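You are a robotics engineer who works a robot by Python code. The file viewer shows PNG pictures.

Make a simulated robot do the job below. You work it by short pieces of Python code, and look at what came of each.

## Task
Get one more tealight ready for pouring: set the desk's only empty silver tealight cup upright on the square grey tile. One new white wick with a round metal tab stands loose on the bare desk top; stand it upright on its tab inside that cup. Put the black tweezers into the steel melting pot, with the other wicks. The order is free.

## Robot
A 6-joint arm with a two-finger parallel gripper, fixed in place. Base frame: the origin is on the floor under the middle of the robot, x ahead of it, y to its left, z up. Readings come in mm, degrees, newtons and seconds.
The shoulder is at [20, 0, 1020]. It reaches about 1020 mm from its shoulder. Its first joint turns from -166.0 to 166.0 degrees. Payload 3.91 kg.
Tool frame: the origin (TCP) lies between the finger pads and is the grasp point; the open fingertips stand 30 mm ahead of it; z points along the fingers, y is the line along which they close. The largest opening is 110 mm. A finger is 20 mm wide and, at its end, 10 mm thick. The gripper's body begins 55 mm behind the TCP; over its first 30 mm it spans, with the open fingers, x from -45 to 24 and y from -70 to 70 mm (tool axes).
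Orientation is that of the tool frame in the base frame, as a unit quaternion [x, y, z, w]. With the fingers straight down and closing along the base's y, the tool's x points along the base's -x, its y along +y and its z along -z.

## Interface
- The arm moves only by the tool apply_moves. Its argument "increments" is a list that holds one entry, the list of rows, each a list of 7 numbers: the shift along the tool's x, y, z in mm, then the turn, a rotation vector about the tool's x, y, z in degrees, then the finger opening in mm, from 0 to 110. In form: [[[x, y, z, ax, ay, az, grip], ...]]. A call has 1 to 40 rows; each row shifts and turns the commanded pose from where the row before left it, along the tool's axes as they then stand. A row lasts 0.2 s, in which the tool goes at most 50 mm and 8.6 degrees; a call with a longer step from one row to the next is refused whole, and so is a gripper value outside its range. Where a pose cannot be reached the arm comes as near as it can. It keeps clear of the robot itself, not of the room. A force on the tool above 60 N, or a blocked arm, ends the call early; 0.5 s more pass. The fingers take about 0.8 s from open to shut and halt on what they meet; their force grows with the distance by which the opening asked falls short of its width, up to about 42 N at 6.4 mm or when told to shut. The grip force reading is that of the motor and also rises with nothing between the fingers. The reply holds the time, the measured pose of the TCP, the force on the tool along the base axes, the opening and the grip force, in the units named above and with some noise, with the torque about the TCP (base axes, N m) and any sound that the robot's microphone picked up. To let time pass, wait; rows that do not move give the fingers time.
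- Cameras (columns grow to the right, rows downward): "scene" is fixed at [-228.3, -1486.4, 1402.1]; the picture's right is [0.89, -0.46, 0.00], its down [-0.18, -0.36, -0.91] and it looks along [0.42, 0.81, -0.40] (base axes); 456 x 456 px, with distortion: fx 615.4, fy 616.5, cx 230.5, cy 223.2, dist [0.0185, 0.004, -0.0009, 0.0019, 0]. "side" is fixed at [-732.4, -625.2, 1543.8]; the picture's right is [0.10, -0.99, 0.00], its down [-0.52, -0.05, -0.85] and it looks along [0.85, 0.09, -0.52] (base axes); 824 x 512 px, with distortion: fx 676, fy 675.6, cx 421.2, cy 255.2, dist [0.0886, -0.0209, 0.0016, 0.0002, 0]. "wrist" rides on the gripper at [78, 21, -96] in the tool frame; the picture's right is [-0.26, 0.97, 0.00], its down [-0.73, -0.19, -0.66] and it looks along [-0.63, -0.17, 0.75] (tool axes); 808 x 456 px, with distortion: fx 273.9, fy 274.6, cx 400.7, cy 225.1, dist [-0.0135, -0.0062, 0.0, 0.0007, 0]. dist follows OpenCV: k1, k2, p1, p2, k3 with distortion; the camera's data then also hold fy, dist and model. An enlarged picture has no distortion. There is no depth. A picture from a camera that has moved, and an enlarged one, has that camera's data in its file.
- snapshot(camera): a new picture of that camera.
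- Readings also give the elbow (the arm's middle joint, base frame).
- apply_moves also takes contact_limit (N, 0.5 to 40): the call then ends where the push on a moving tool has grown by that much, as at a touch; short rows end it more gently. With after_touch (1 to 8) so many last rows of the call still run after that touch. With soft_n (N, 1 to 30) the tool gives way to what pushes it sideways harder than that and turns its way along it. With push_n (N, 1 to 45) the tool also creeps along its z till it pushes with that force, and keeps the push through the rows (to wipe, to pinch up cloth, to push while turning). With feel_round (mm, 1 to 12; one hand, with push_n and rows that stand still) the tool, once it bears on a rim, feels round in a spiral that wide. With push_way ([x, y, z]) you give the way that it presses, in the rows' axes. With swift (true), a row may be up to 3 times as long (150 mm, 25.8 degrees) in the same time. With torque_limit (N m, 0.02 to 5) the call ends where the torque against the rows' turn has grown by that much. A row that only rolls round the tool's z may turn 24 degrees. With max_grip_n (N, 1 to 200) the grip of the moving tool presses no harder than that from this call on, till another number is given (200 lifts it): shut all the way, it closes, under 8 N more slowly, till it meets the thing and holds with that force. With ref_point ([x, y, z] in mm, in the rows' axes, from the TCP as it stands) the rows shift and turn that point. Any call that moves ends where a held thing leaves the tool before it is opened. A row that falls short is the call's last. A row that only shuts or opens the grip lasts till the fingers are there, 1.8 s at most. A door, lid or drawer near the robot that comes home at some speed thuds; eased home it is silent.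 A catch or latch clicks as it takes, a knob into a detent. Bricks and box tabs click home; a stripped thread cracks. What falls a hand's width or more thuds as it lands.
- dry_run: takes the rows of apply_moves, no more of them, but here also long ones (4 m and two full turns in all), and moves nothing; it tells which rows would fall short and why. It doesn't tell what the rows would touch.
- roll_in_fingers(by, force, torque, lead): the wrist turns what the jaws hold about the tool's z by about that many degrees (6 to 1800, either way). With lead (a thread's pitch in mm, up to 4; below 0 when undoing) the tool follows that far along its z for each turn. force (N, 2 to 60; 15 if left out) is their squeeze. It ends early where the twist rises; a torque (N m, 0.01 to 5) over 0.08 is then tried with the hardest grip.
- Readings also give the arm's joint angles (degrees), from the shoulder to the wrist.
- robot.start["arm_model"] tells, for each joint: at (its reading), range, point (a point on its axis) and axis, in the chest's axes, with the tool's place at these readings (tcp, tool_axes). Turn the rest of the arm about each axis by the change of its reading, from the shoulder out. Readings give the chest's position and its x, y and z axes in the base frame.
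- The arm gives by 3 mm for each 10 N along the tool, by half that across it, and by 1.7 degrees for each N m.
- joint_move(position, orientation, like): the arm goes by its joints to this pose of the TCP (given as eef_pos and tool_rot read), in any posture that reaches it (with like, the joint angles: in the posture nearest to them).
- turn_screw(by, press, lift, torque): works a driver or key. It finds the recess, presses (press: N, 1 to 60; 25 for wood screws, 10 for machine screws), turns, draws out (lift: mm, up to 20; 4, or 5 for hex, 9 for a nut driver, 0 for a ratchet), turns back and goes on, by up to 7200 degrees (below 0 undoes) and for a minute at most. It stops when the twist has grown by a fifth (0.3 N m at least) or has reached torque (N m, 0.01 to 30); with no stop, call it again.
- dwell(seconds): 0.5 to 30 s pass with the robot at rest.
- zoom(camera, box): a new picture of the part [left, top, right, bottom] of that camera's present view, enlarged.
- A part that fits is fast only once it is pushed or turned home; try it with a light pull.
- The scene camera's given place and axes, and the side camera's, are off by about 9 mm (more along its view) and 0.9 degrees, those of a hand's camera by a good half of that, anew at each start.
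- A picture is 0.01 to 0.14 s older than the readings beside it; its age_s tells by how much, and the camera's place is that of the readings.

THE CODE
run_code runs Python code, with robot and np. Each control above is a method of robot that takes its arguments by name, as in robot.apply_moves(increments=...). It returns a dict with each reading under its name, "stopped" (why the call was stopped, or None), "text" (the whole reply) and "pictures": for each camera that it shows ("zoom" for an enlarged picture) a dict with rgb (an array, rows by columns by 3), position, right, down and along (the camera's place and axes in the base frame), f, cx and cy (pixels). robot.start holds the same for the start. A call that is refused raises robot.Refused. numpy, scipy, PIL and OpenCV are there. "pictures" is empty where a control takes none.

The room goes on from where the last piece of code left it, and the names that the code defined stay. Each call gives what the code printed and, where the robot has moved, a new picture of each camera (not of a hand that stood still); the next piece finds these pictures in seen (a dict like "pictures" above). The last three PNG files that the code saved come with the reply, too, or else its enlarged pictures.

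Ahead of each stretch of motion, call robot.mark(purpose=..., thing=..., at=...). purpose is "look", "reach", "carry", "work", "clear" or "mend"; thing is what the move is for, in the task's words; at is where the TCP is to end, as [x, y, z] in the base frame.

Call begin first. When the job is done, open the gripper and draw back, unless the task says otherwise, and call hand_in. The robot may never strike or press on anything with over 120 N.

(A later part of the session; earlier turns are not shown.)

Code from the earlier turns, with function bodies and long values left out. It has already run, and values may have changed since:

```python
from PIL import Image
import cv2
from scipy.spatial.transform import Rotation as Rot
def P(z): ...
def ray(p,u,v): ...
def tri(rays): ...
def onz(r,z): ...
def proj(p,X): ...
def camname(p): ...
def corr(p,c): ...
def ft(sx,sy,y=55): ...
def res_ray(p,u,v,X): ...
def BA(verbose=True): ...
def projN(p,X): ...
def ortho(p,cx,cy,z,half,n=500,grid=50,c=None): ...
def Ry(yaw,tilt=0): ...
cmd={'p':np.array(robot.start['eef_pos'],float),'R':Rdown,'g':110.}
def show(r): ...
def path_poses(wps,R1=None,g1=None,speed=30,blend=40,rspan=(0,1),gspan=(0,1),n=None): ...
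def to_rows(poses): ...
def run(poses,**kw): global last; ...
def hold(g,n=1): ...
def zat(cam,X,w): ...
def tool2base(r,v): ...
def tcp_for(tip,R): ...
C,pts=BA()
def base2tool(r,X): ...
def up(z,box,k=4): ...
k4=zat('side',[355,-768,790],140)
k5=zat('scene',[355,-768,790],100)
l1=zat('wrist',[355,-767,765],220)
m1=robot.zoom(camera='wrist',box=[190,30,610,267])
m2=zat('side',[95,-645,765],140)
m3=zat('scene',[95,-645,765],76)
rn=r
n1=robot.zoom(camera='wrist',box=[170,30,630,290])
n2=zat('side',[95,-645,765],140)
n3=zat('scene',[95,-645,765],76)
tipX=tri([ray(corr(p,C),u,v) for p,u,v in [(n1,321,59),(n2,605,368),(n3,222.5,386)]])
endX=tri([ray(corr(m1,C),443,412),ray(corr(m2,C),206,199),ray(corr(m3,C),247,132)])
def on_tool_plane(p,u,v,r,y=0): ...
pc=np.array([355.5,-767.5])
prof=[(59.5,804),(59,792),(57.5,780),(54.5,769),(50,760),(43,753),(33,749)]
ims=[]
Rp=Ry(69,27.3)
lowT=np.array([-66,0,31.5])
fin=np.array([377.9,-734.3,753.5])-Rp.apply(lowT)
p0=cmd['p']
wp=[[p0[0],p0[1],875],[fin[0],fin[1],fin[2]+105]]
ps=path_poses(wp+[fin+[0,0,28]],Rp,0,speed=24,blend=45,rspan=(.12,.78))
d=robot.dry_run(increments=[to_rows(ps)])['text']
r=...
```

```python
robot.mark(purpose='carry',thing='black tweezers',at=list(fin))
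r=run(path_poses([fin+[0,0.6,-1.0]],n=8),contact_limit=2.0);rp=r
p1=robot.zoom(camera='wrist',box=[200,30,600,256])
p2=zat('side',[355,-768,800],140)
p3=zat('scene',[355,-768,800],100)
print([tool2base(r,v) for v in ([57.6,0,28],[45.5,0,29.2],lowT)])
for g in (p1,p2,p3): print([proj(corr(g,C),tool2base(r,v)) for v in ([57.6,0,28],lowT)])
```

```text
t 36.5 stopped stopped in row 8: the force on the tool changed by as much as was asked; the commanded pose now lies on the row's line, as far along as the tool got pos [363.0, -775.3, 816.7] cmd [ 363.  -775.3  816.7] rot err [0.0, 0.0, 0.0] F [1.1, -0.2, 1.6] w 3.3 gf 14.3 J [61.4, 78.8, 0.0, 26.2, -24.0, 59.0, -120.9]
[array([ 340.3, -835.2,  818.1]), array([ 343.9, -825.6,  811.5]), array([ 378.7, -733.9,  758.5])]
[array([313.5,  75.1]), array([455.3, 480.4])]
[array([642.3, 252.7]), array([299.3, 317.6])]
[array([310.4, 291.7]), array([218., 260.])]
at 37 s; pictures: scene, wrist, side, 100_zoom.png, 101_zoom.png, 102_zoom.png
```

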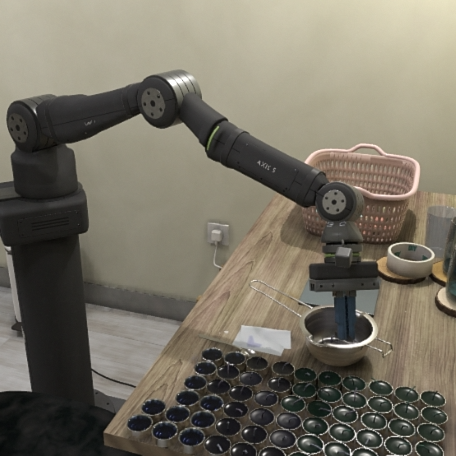

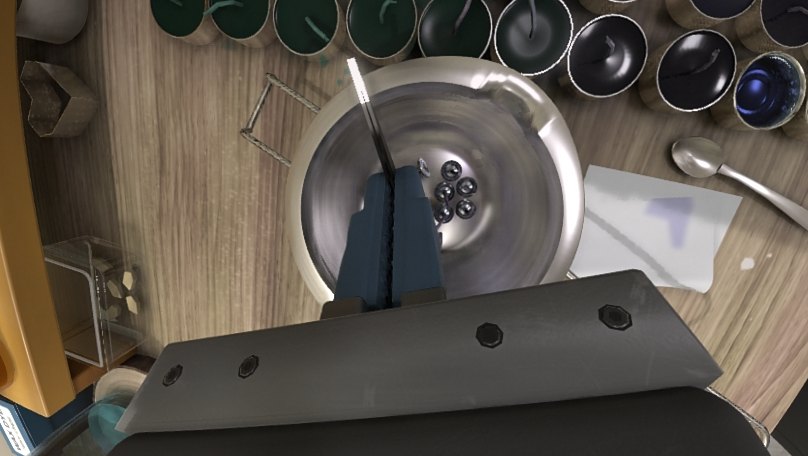

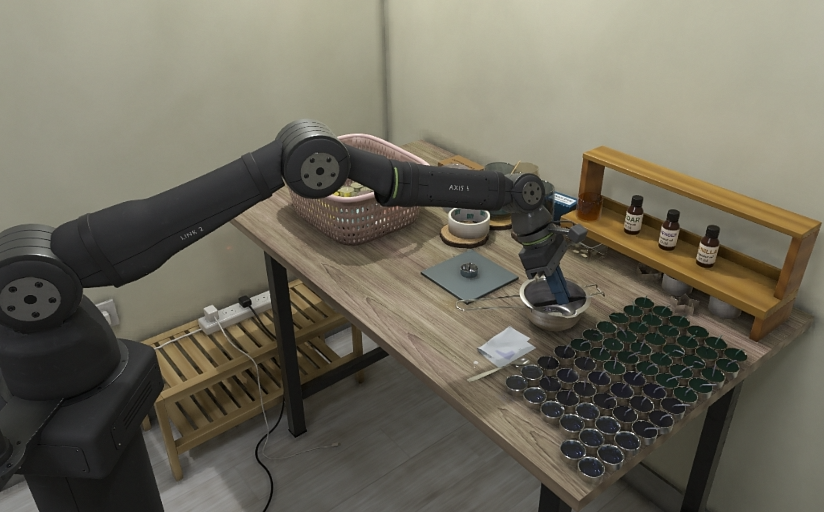

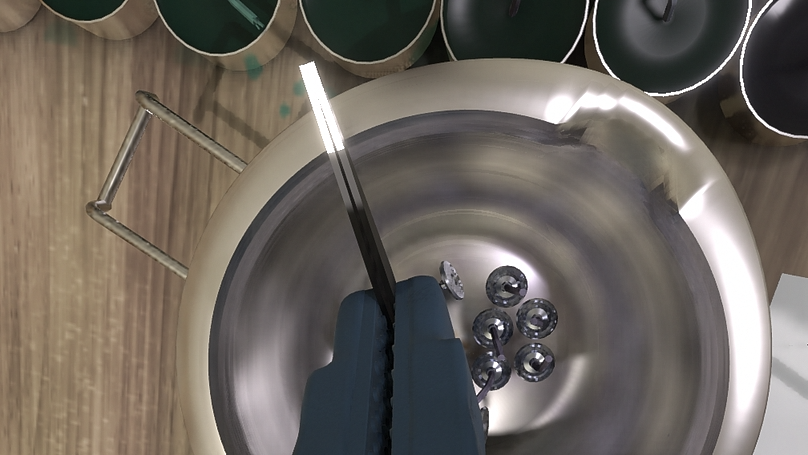

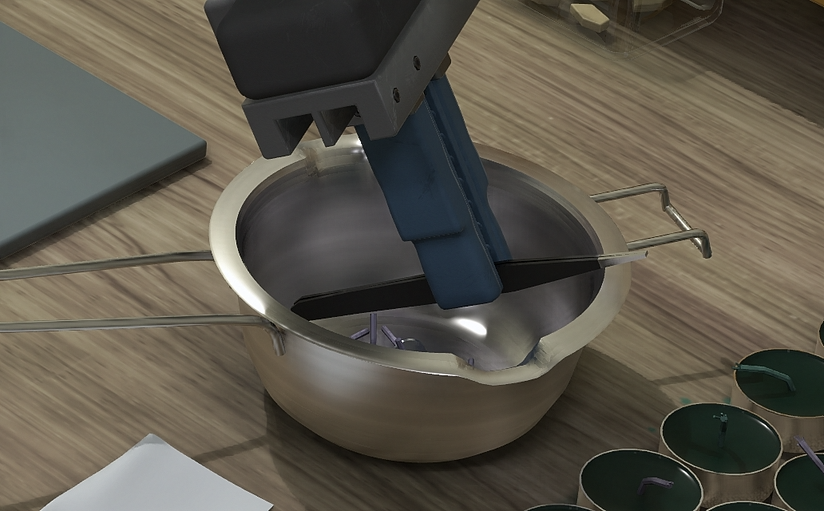

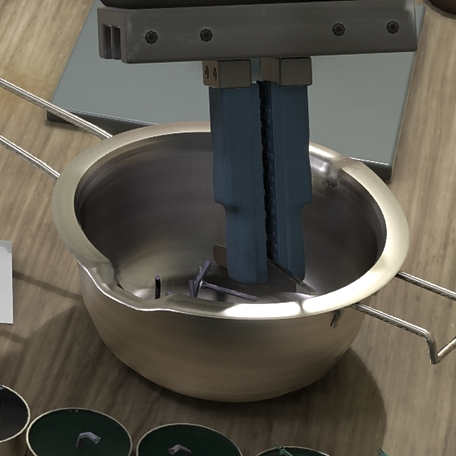

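```python
cmd['p']=np.array([362.1,-775.1,815.5]);cmd['R']=Rp
robot.mark(purpose='clear',thing='black tweezers',at=[350,-690,980])
r=run(hold(13,1)+hold(20,2))
q1=robot.zoom(camera='wrist',box=[200,30,600,256])
q2=zat('side',[355,-768,800],140)
q3=zat('scene',[355,-768,800],100)
```

```text
t 38.1 stopped None pos [362.9, -775.3, 816.6] cmd [ 362.1 -775.1  815.5] rot err [0.11, 0.04, 0.19] F [-0.2, -0.6, -0.4] w 20.3 gf 0.2 J [61.4, 78.8, 0.0, 26.2, -24.0, 59.0, -120.9]
mean force: [0.09, -0.15, 0.21]
at 38 s; pictures: scene, wrist, side, 105_zoom.png, 106_zoom.png, 107_zoom.png
```

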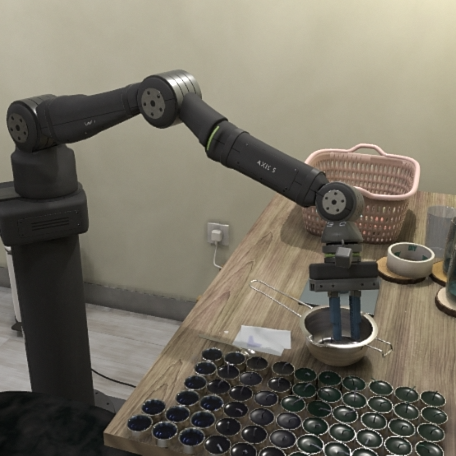

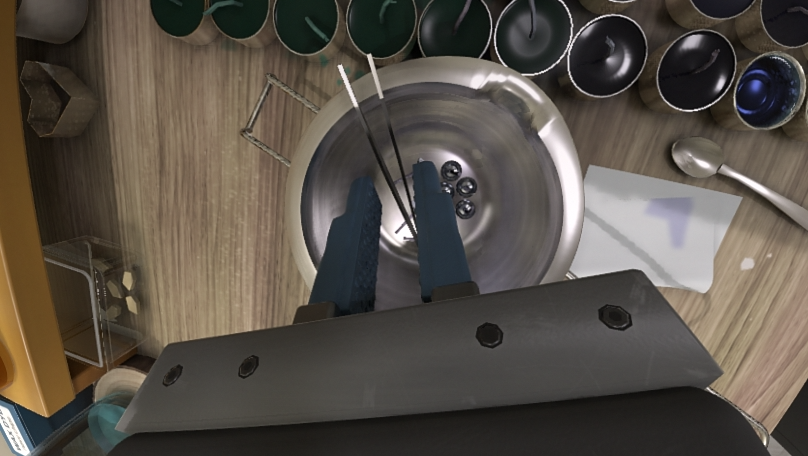

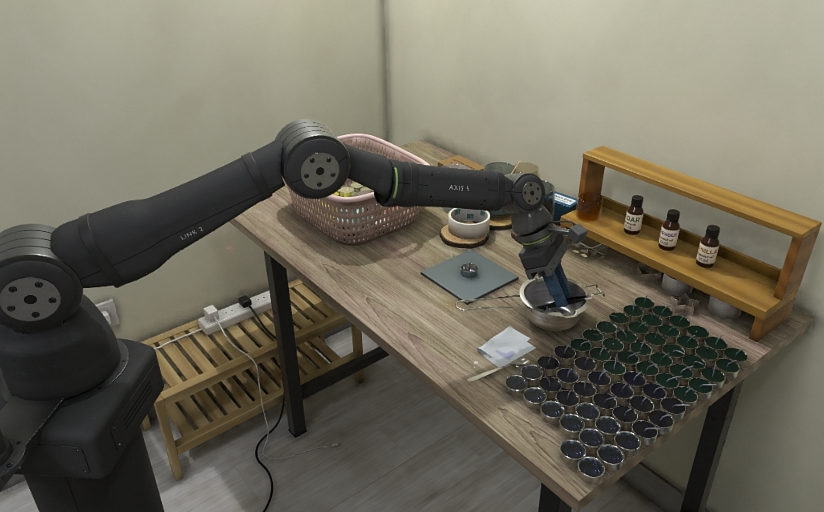

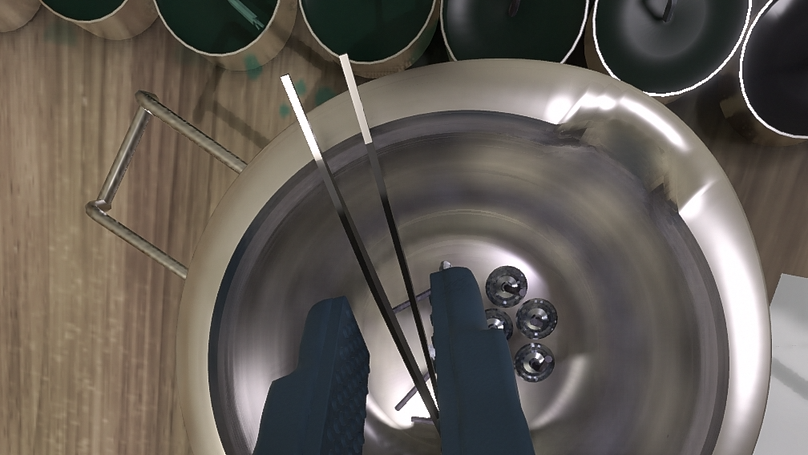

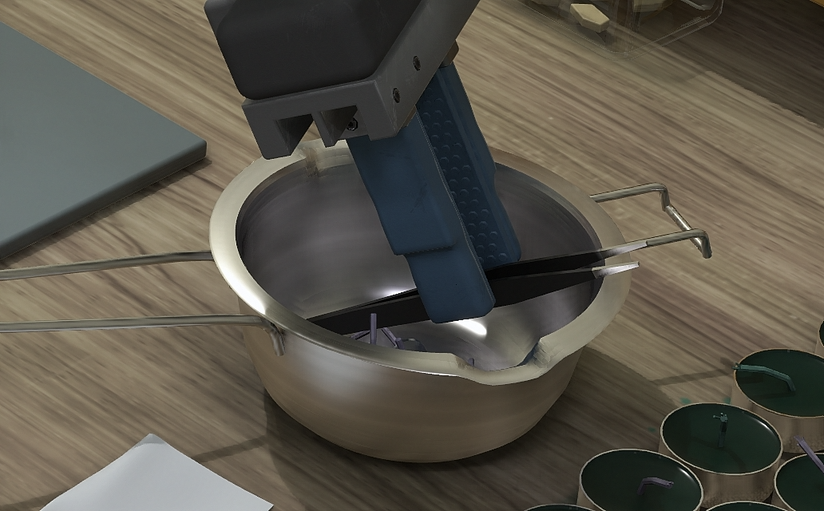

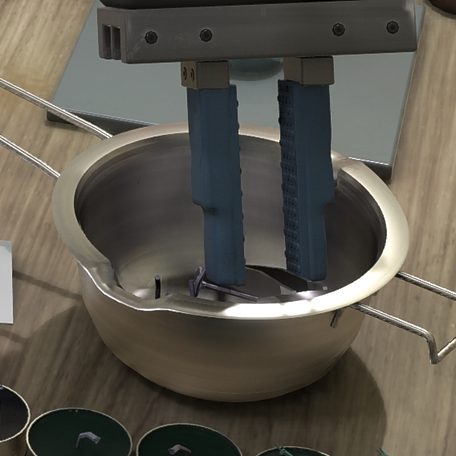

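```python
end=[320,-640,1000]
robot.mark(purpose='clear',thing='black tweezers',at=end)
ps=path_poses([cmd['p']-Rp.apply([0,0,90]),end],Ry(69,10),80,speed=26,blend=40,rspan=(.3,1),gspan=(.35,.9))
d=robot.dry_run(increments=[to_rows(ps)])['text'];print(d)
if 'every row' in d:
    r=run(ps)
    t1=zat('wrist',[355,-772,780],300)
    t2=zat('side',[355,-768,790],140)
    t3=zat('side',[490,-600,770],140)
    t4=zat('scene',[490,-600,770],76)
    t5=zat('wrist',[490,-600,770],140)
    Image.fromarray(np.vstack([P(t1)['rgb'],P(t5)['rgb']])).save('a.png')
    Image.fromarray(np.vstack([P(t2)['rgb'],P(t3)['rgb']])).save('b.png')
    Image.fromarray(P(t4)['rgb']).save('c.png')
```

```text
every row is in reach
t 40.6 stopped None pos [320.7, -641.5, 1000.9] cmd [ 320. -640. 1000.] rot err [-0.2, -0.25, 0.0] F [-0.5, 0.2, -0.5] w 79.7 gf 0.0 J [62.7, 49.2, 0.0, 53.2, -7.8, 70.8, -129.5]
at 41 s; pictures: scene, wrist, side, a.png, b.png, c.png
```

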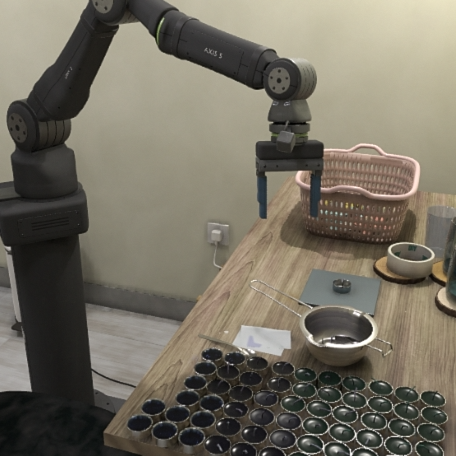

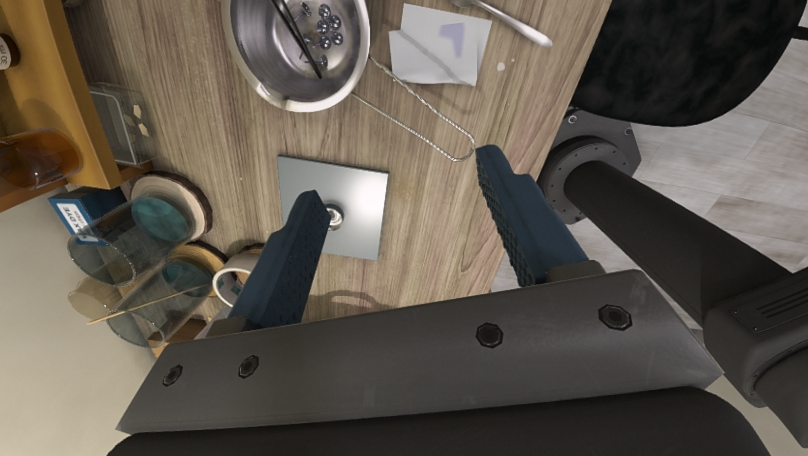

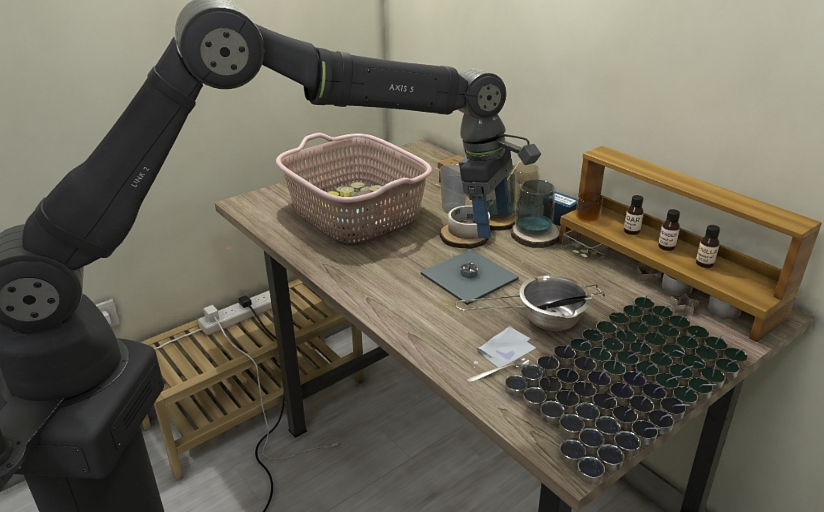

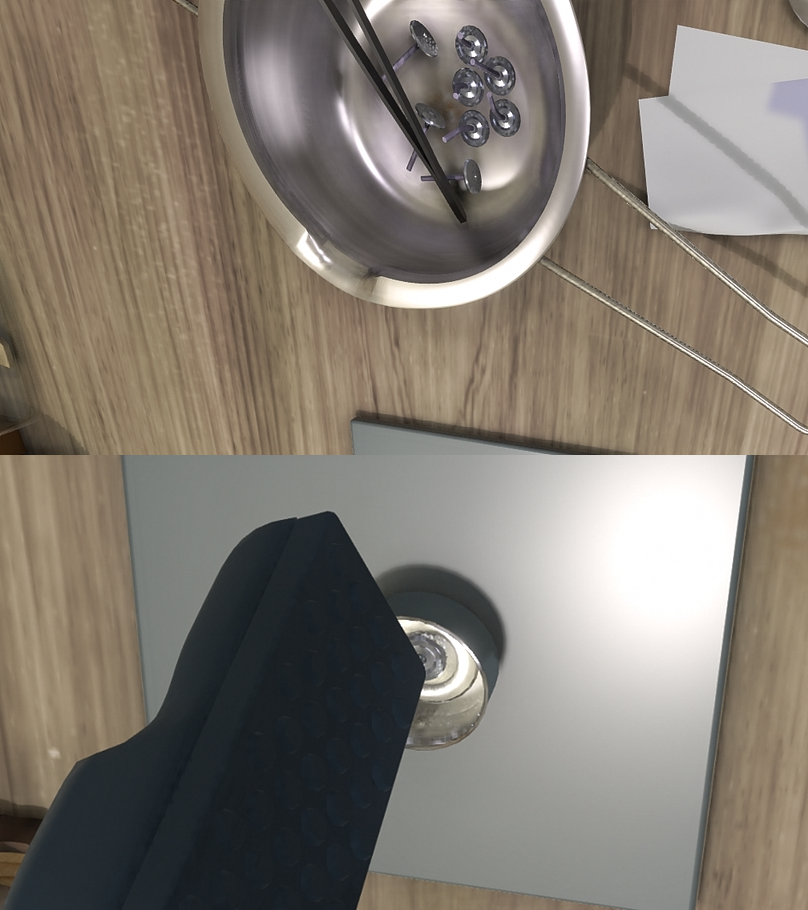

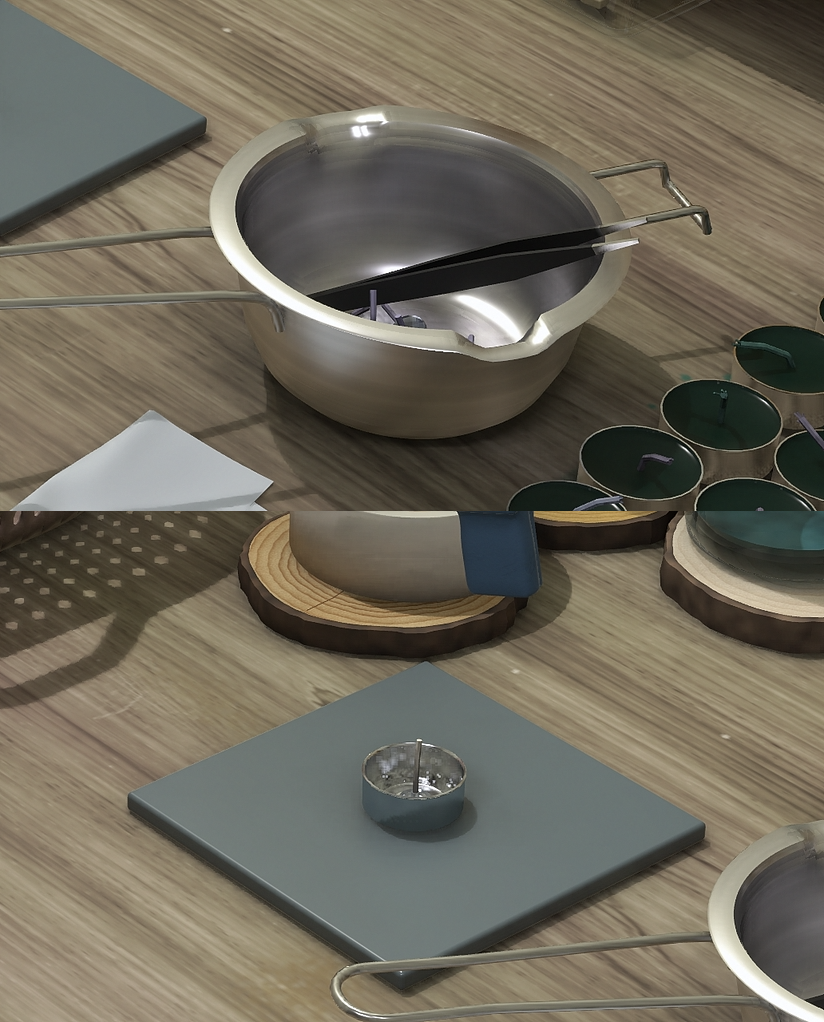

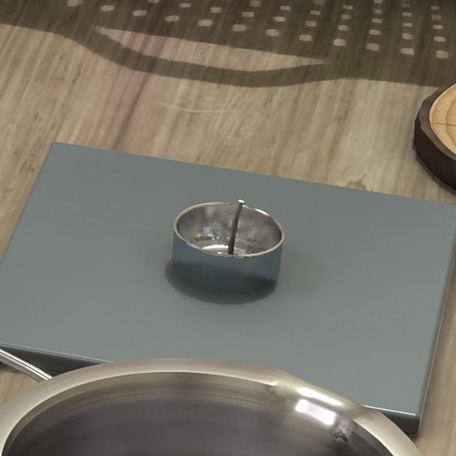

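Request:
hand_in()

```text
Handed in.
```

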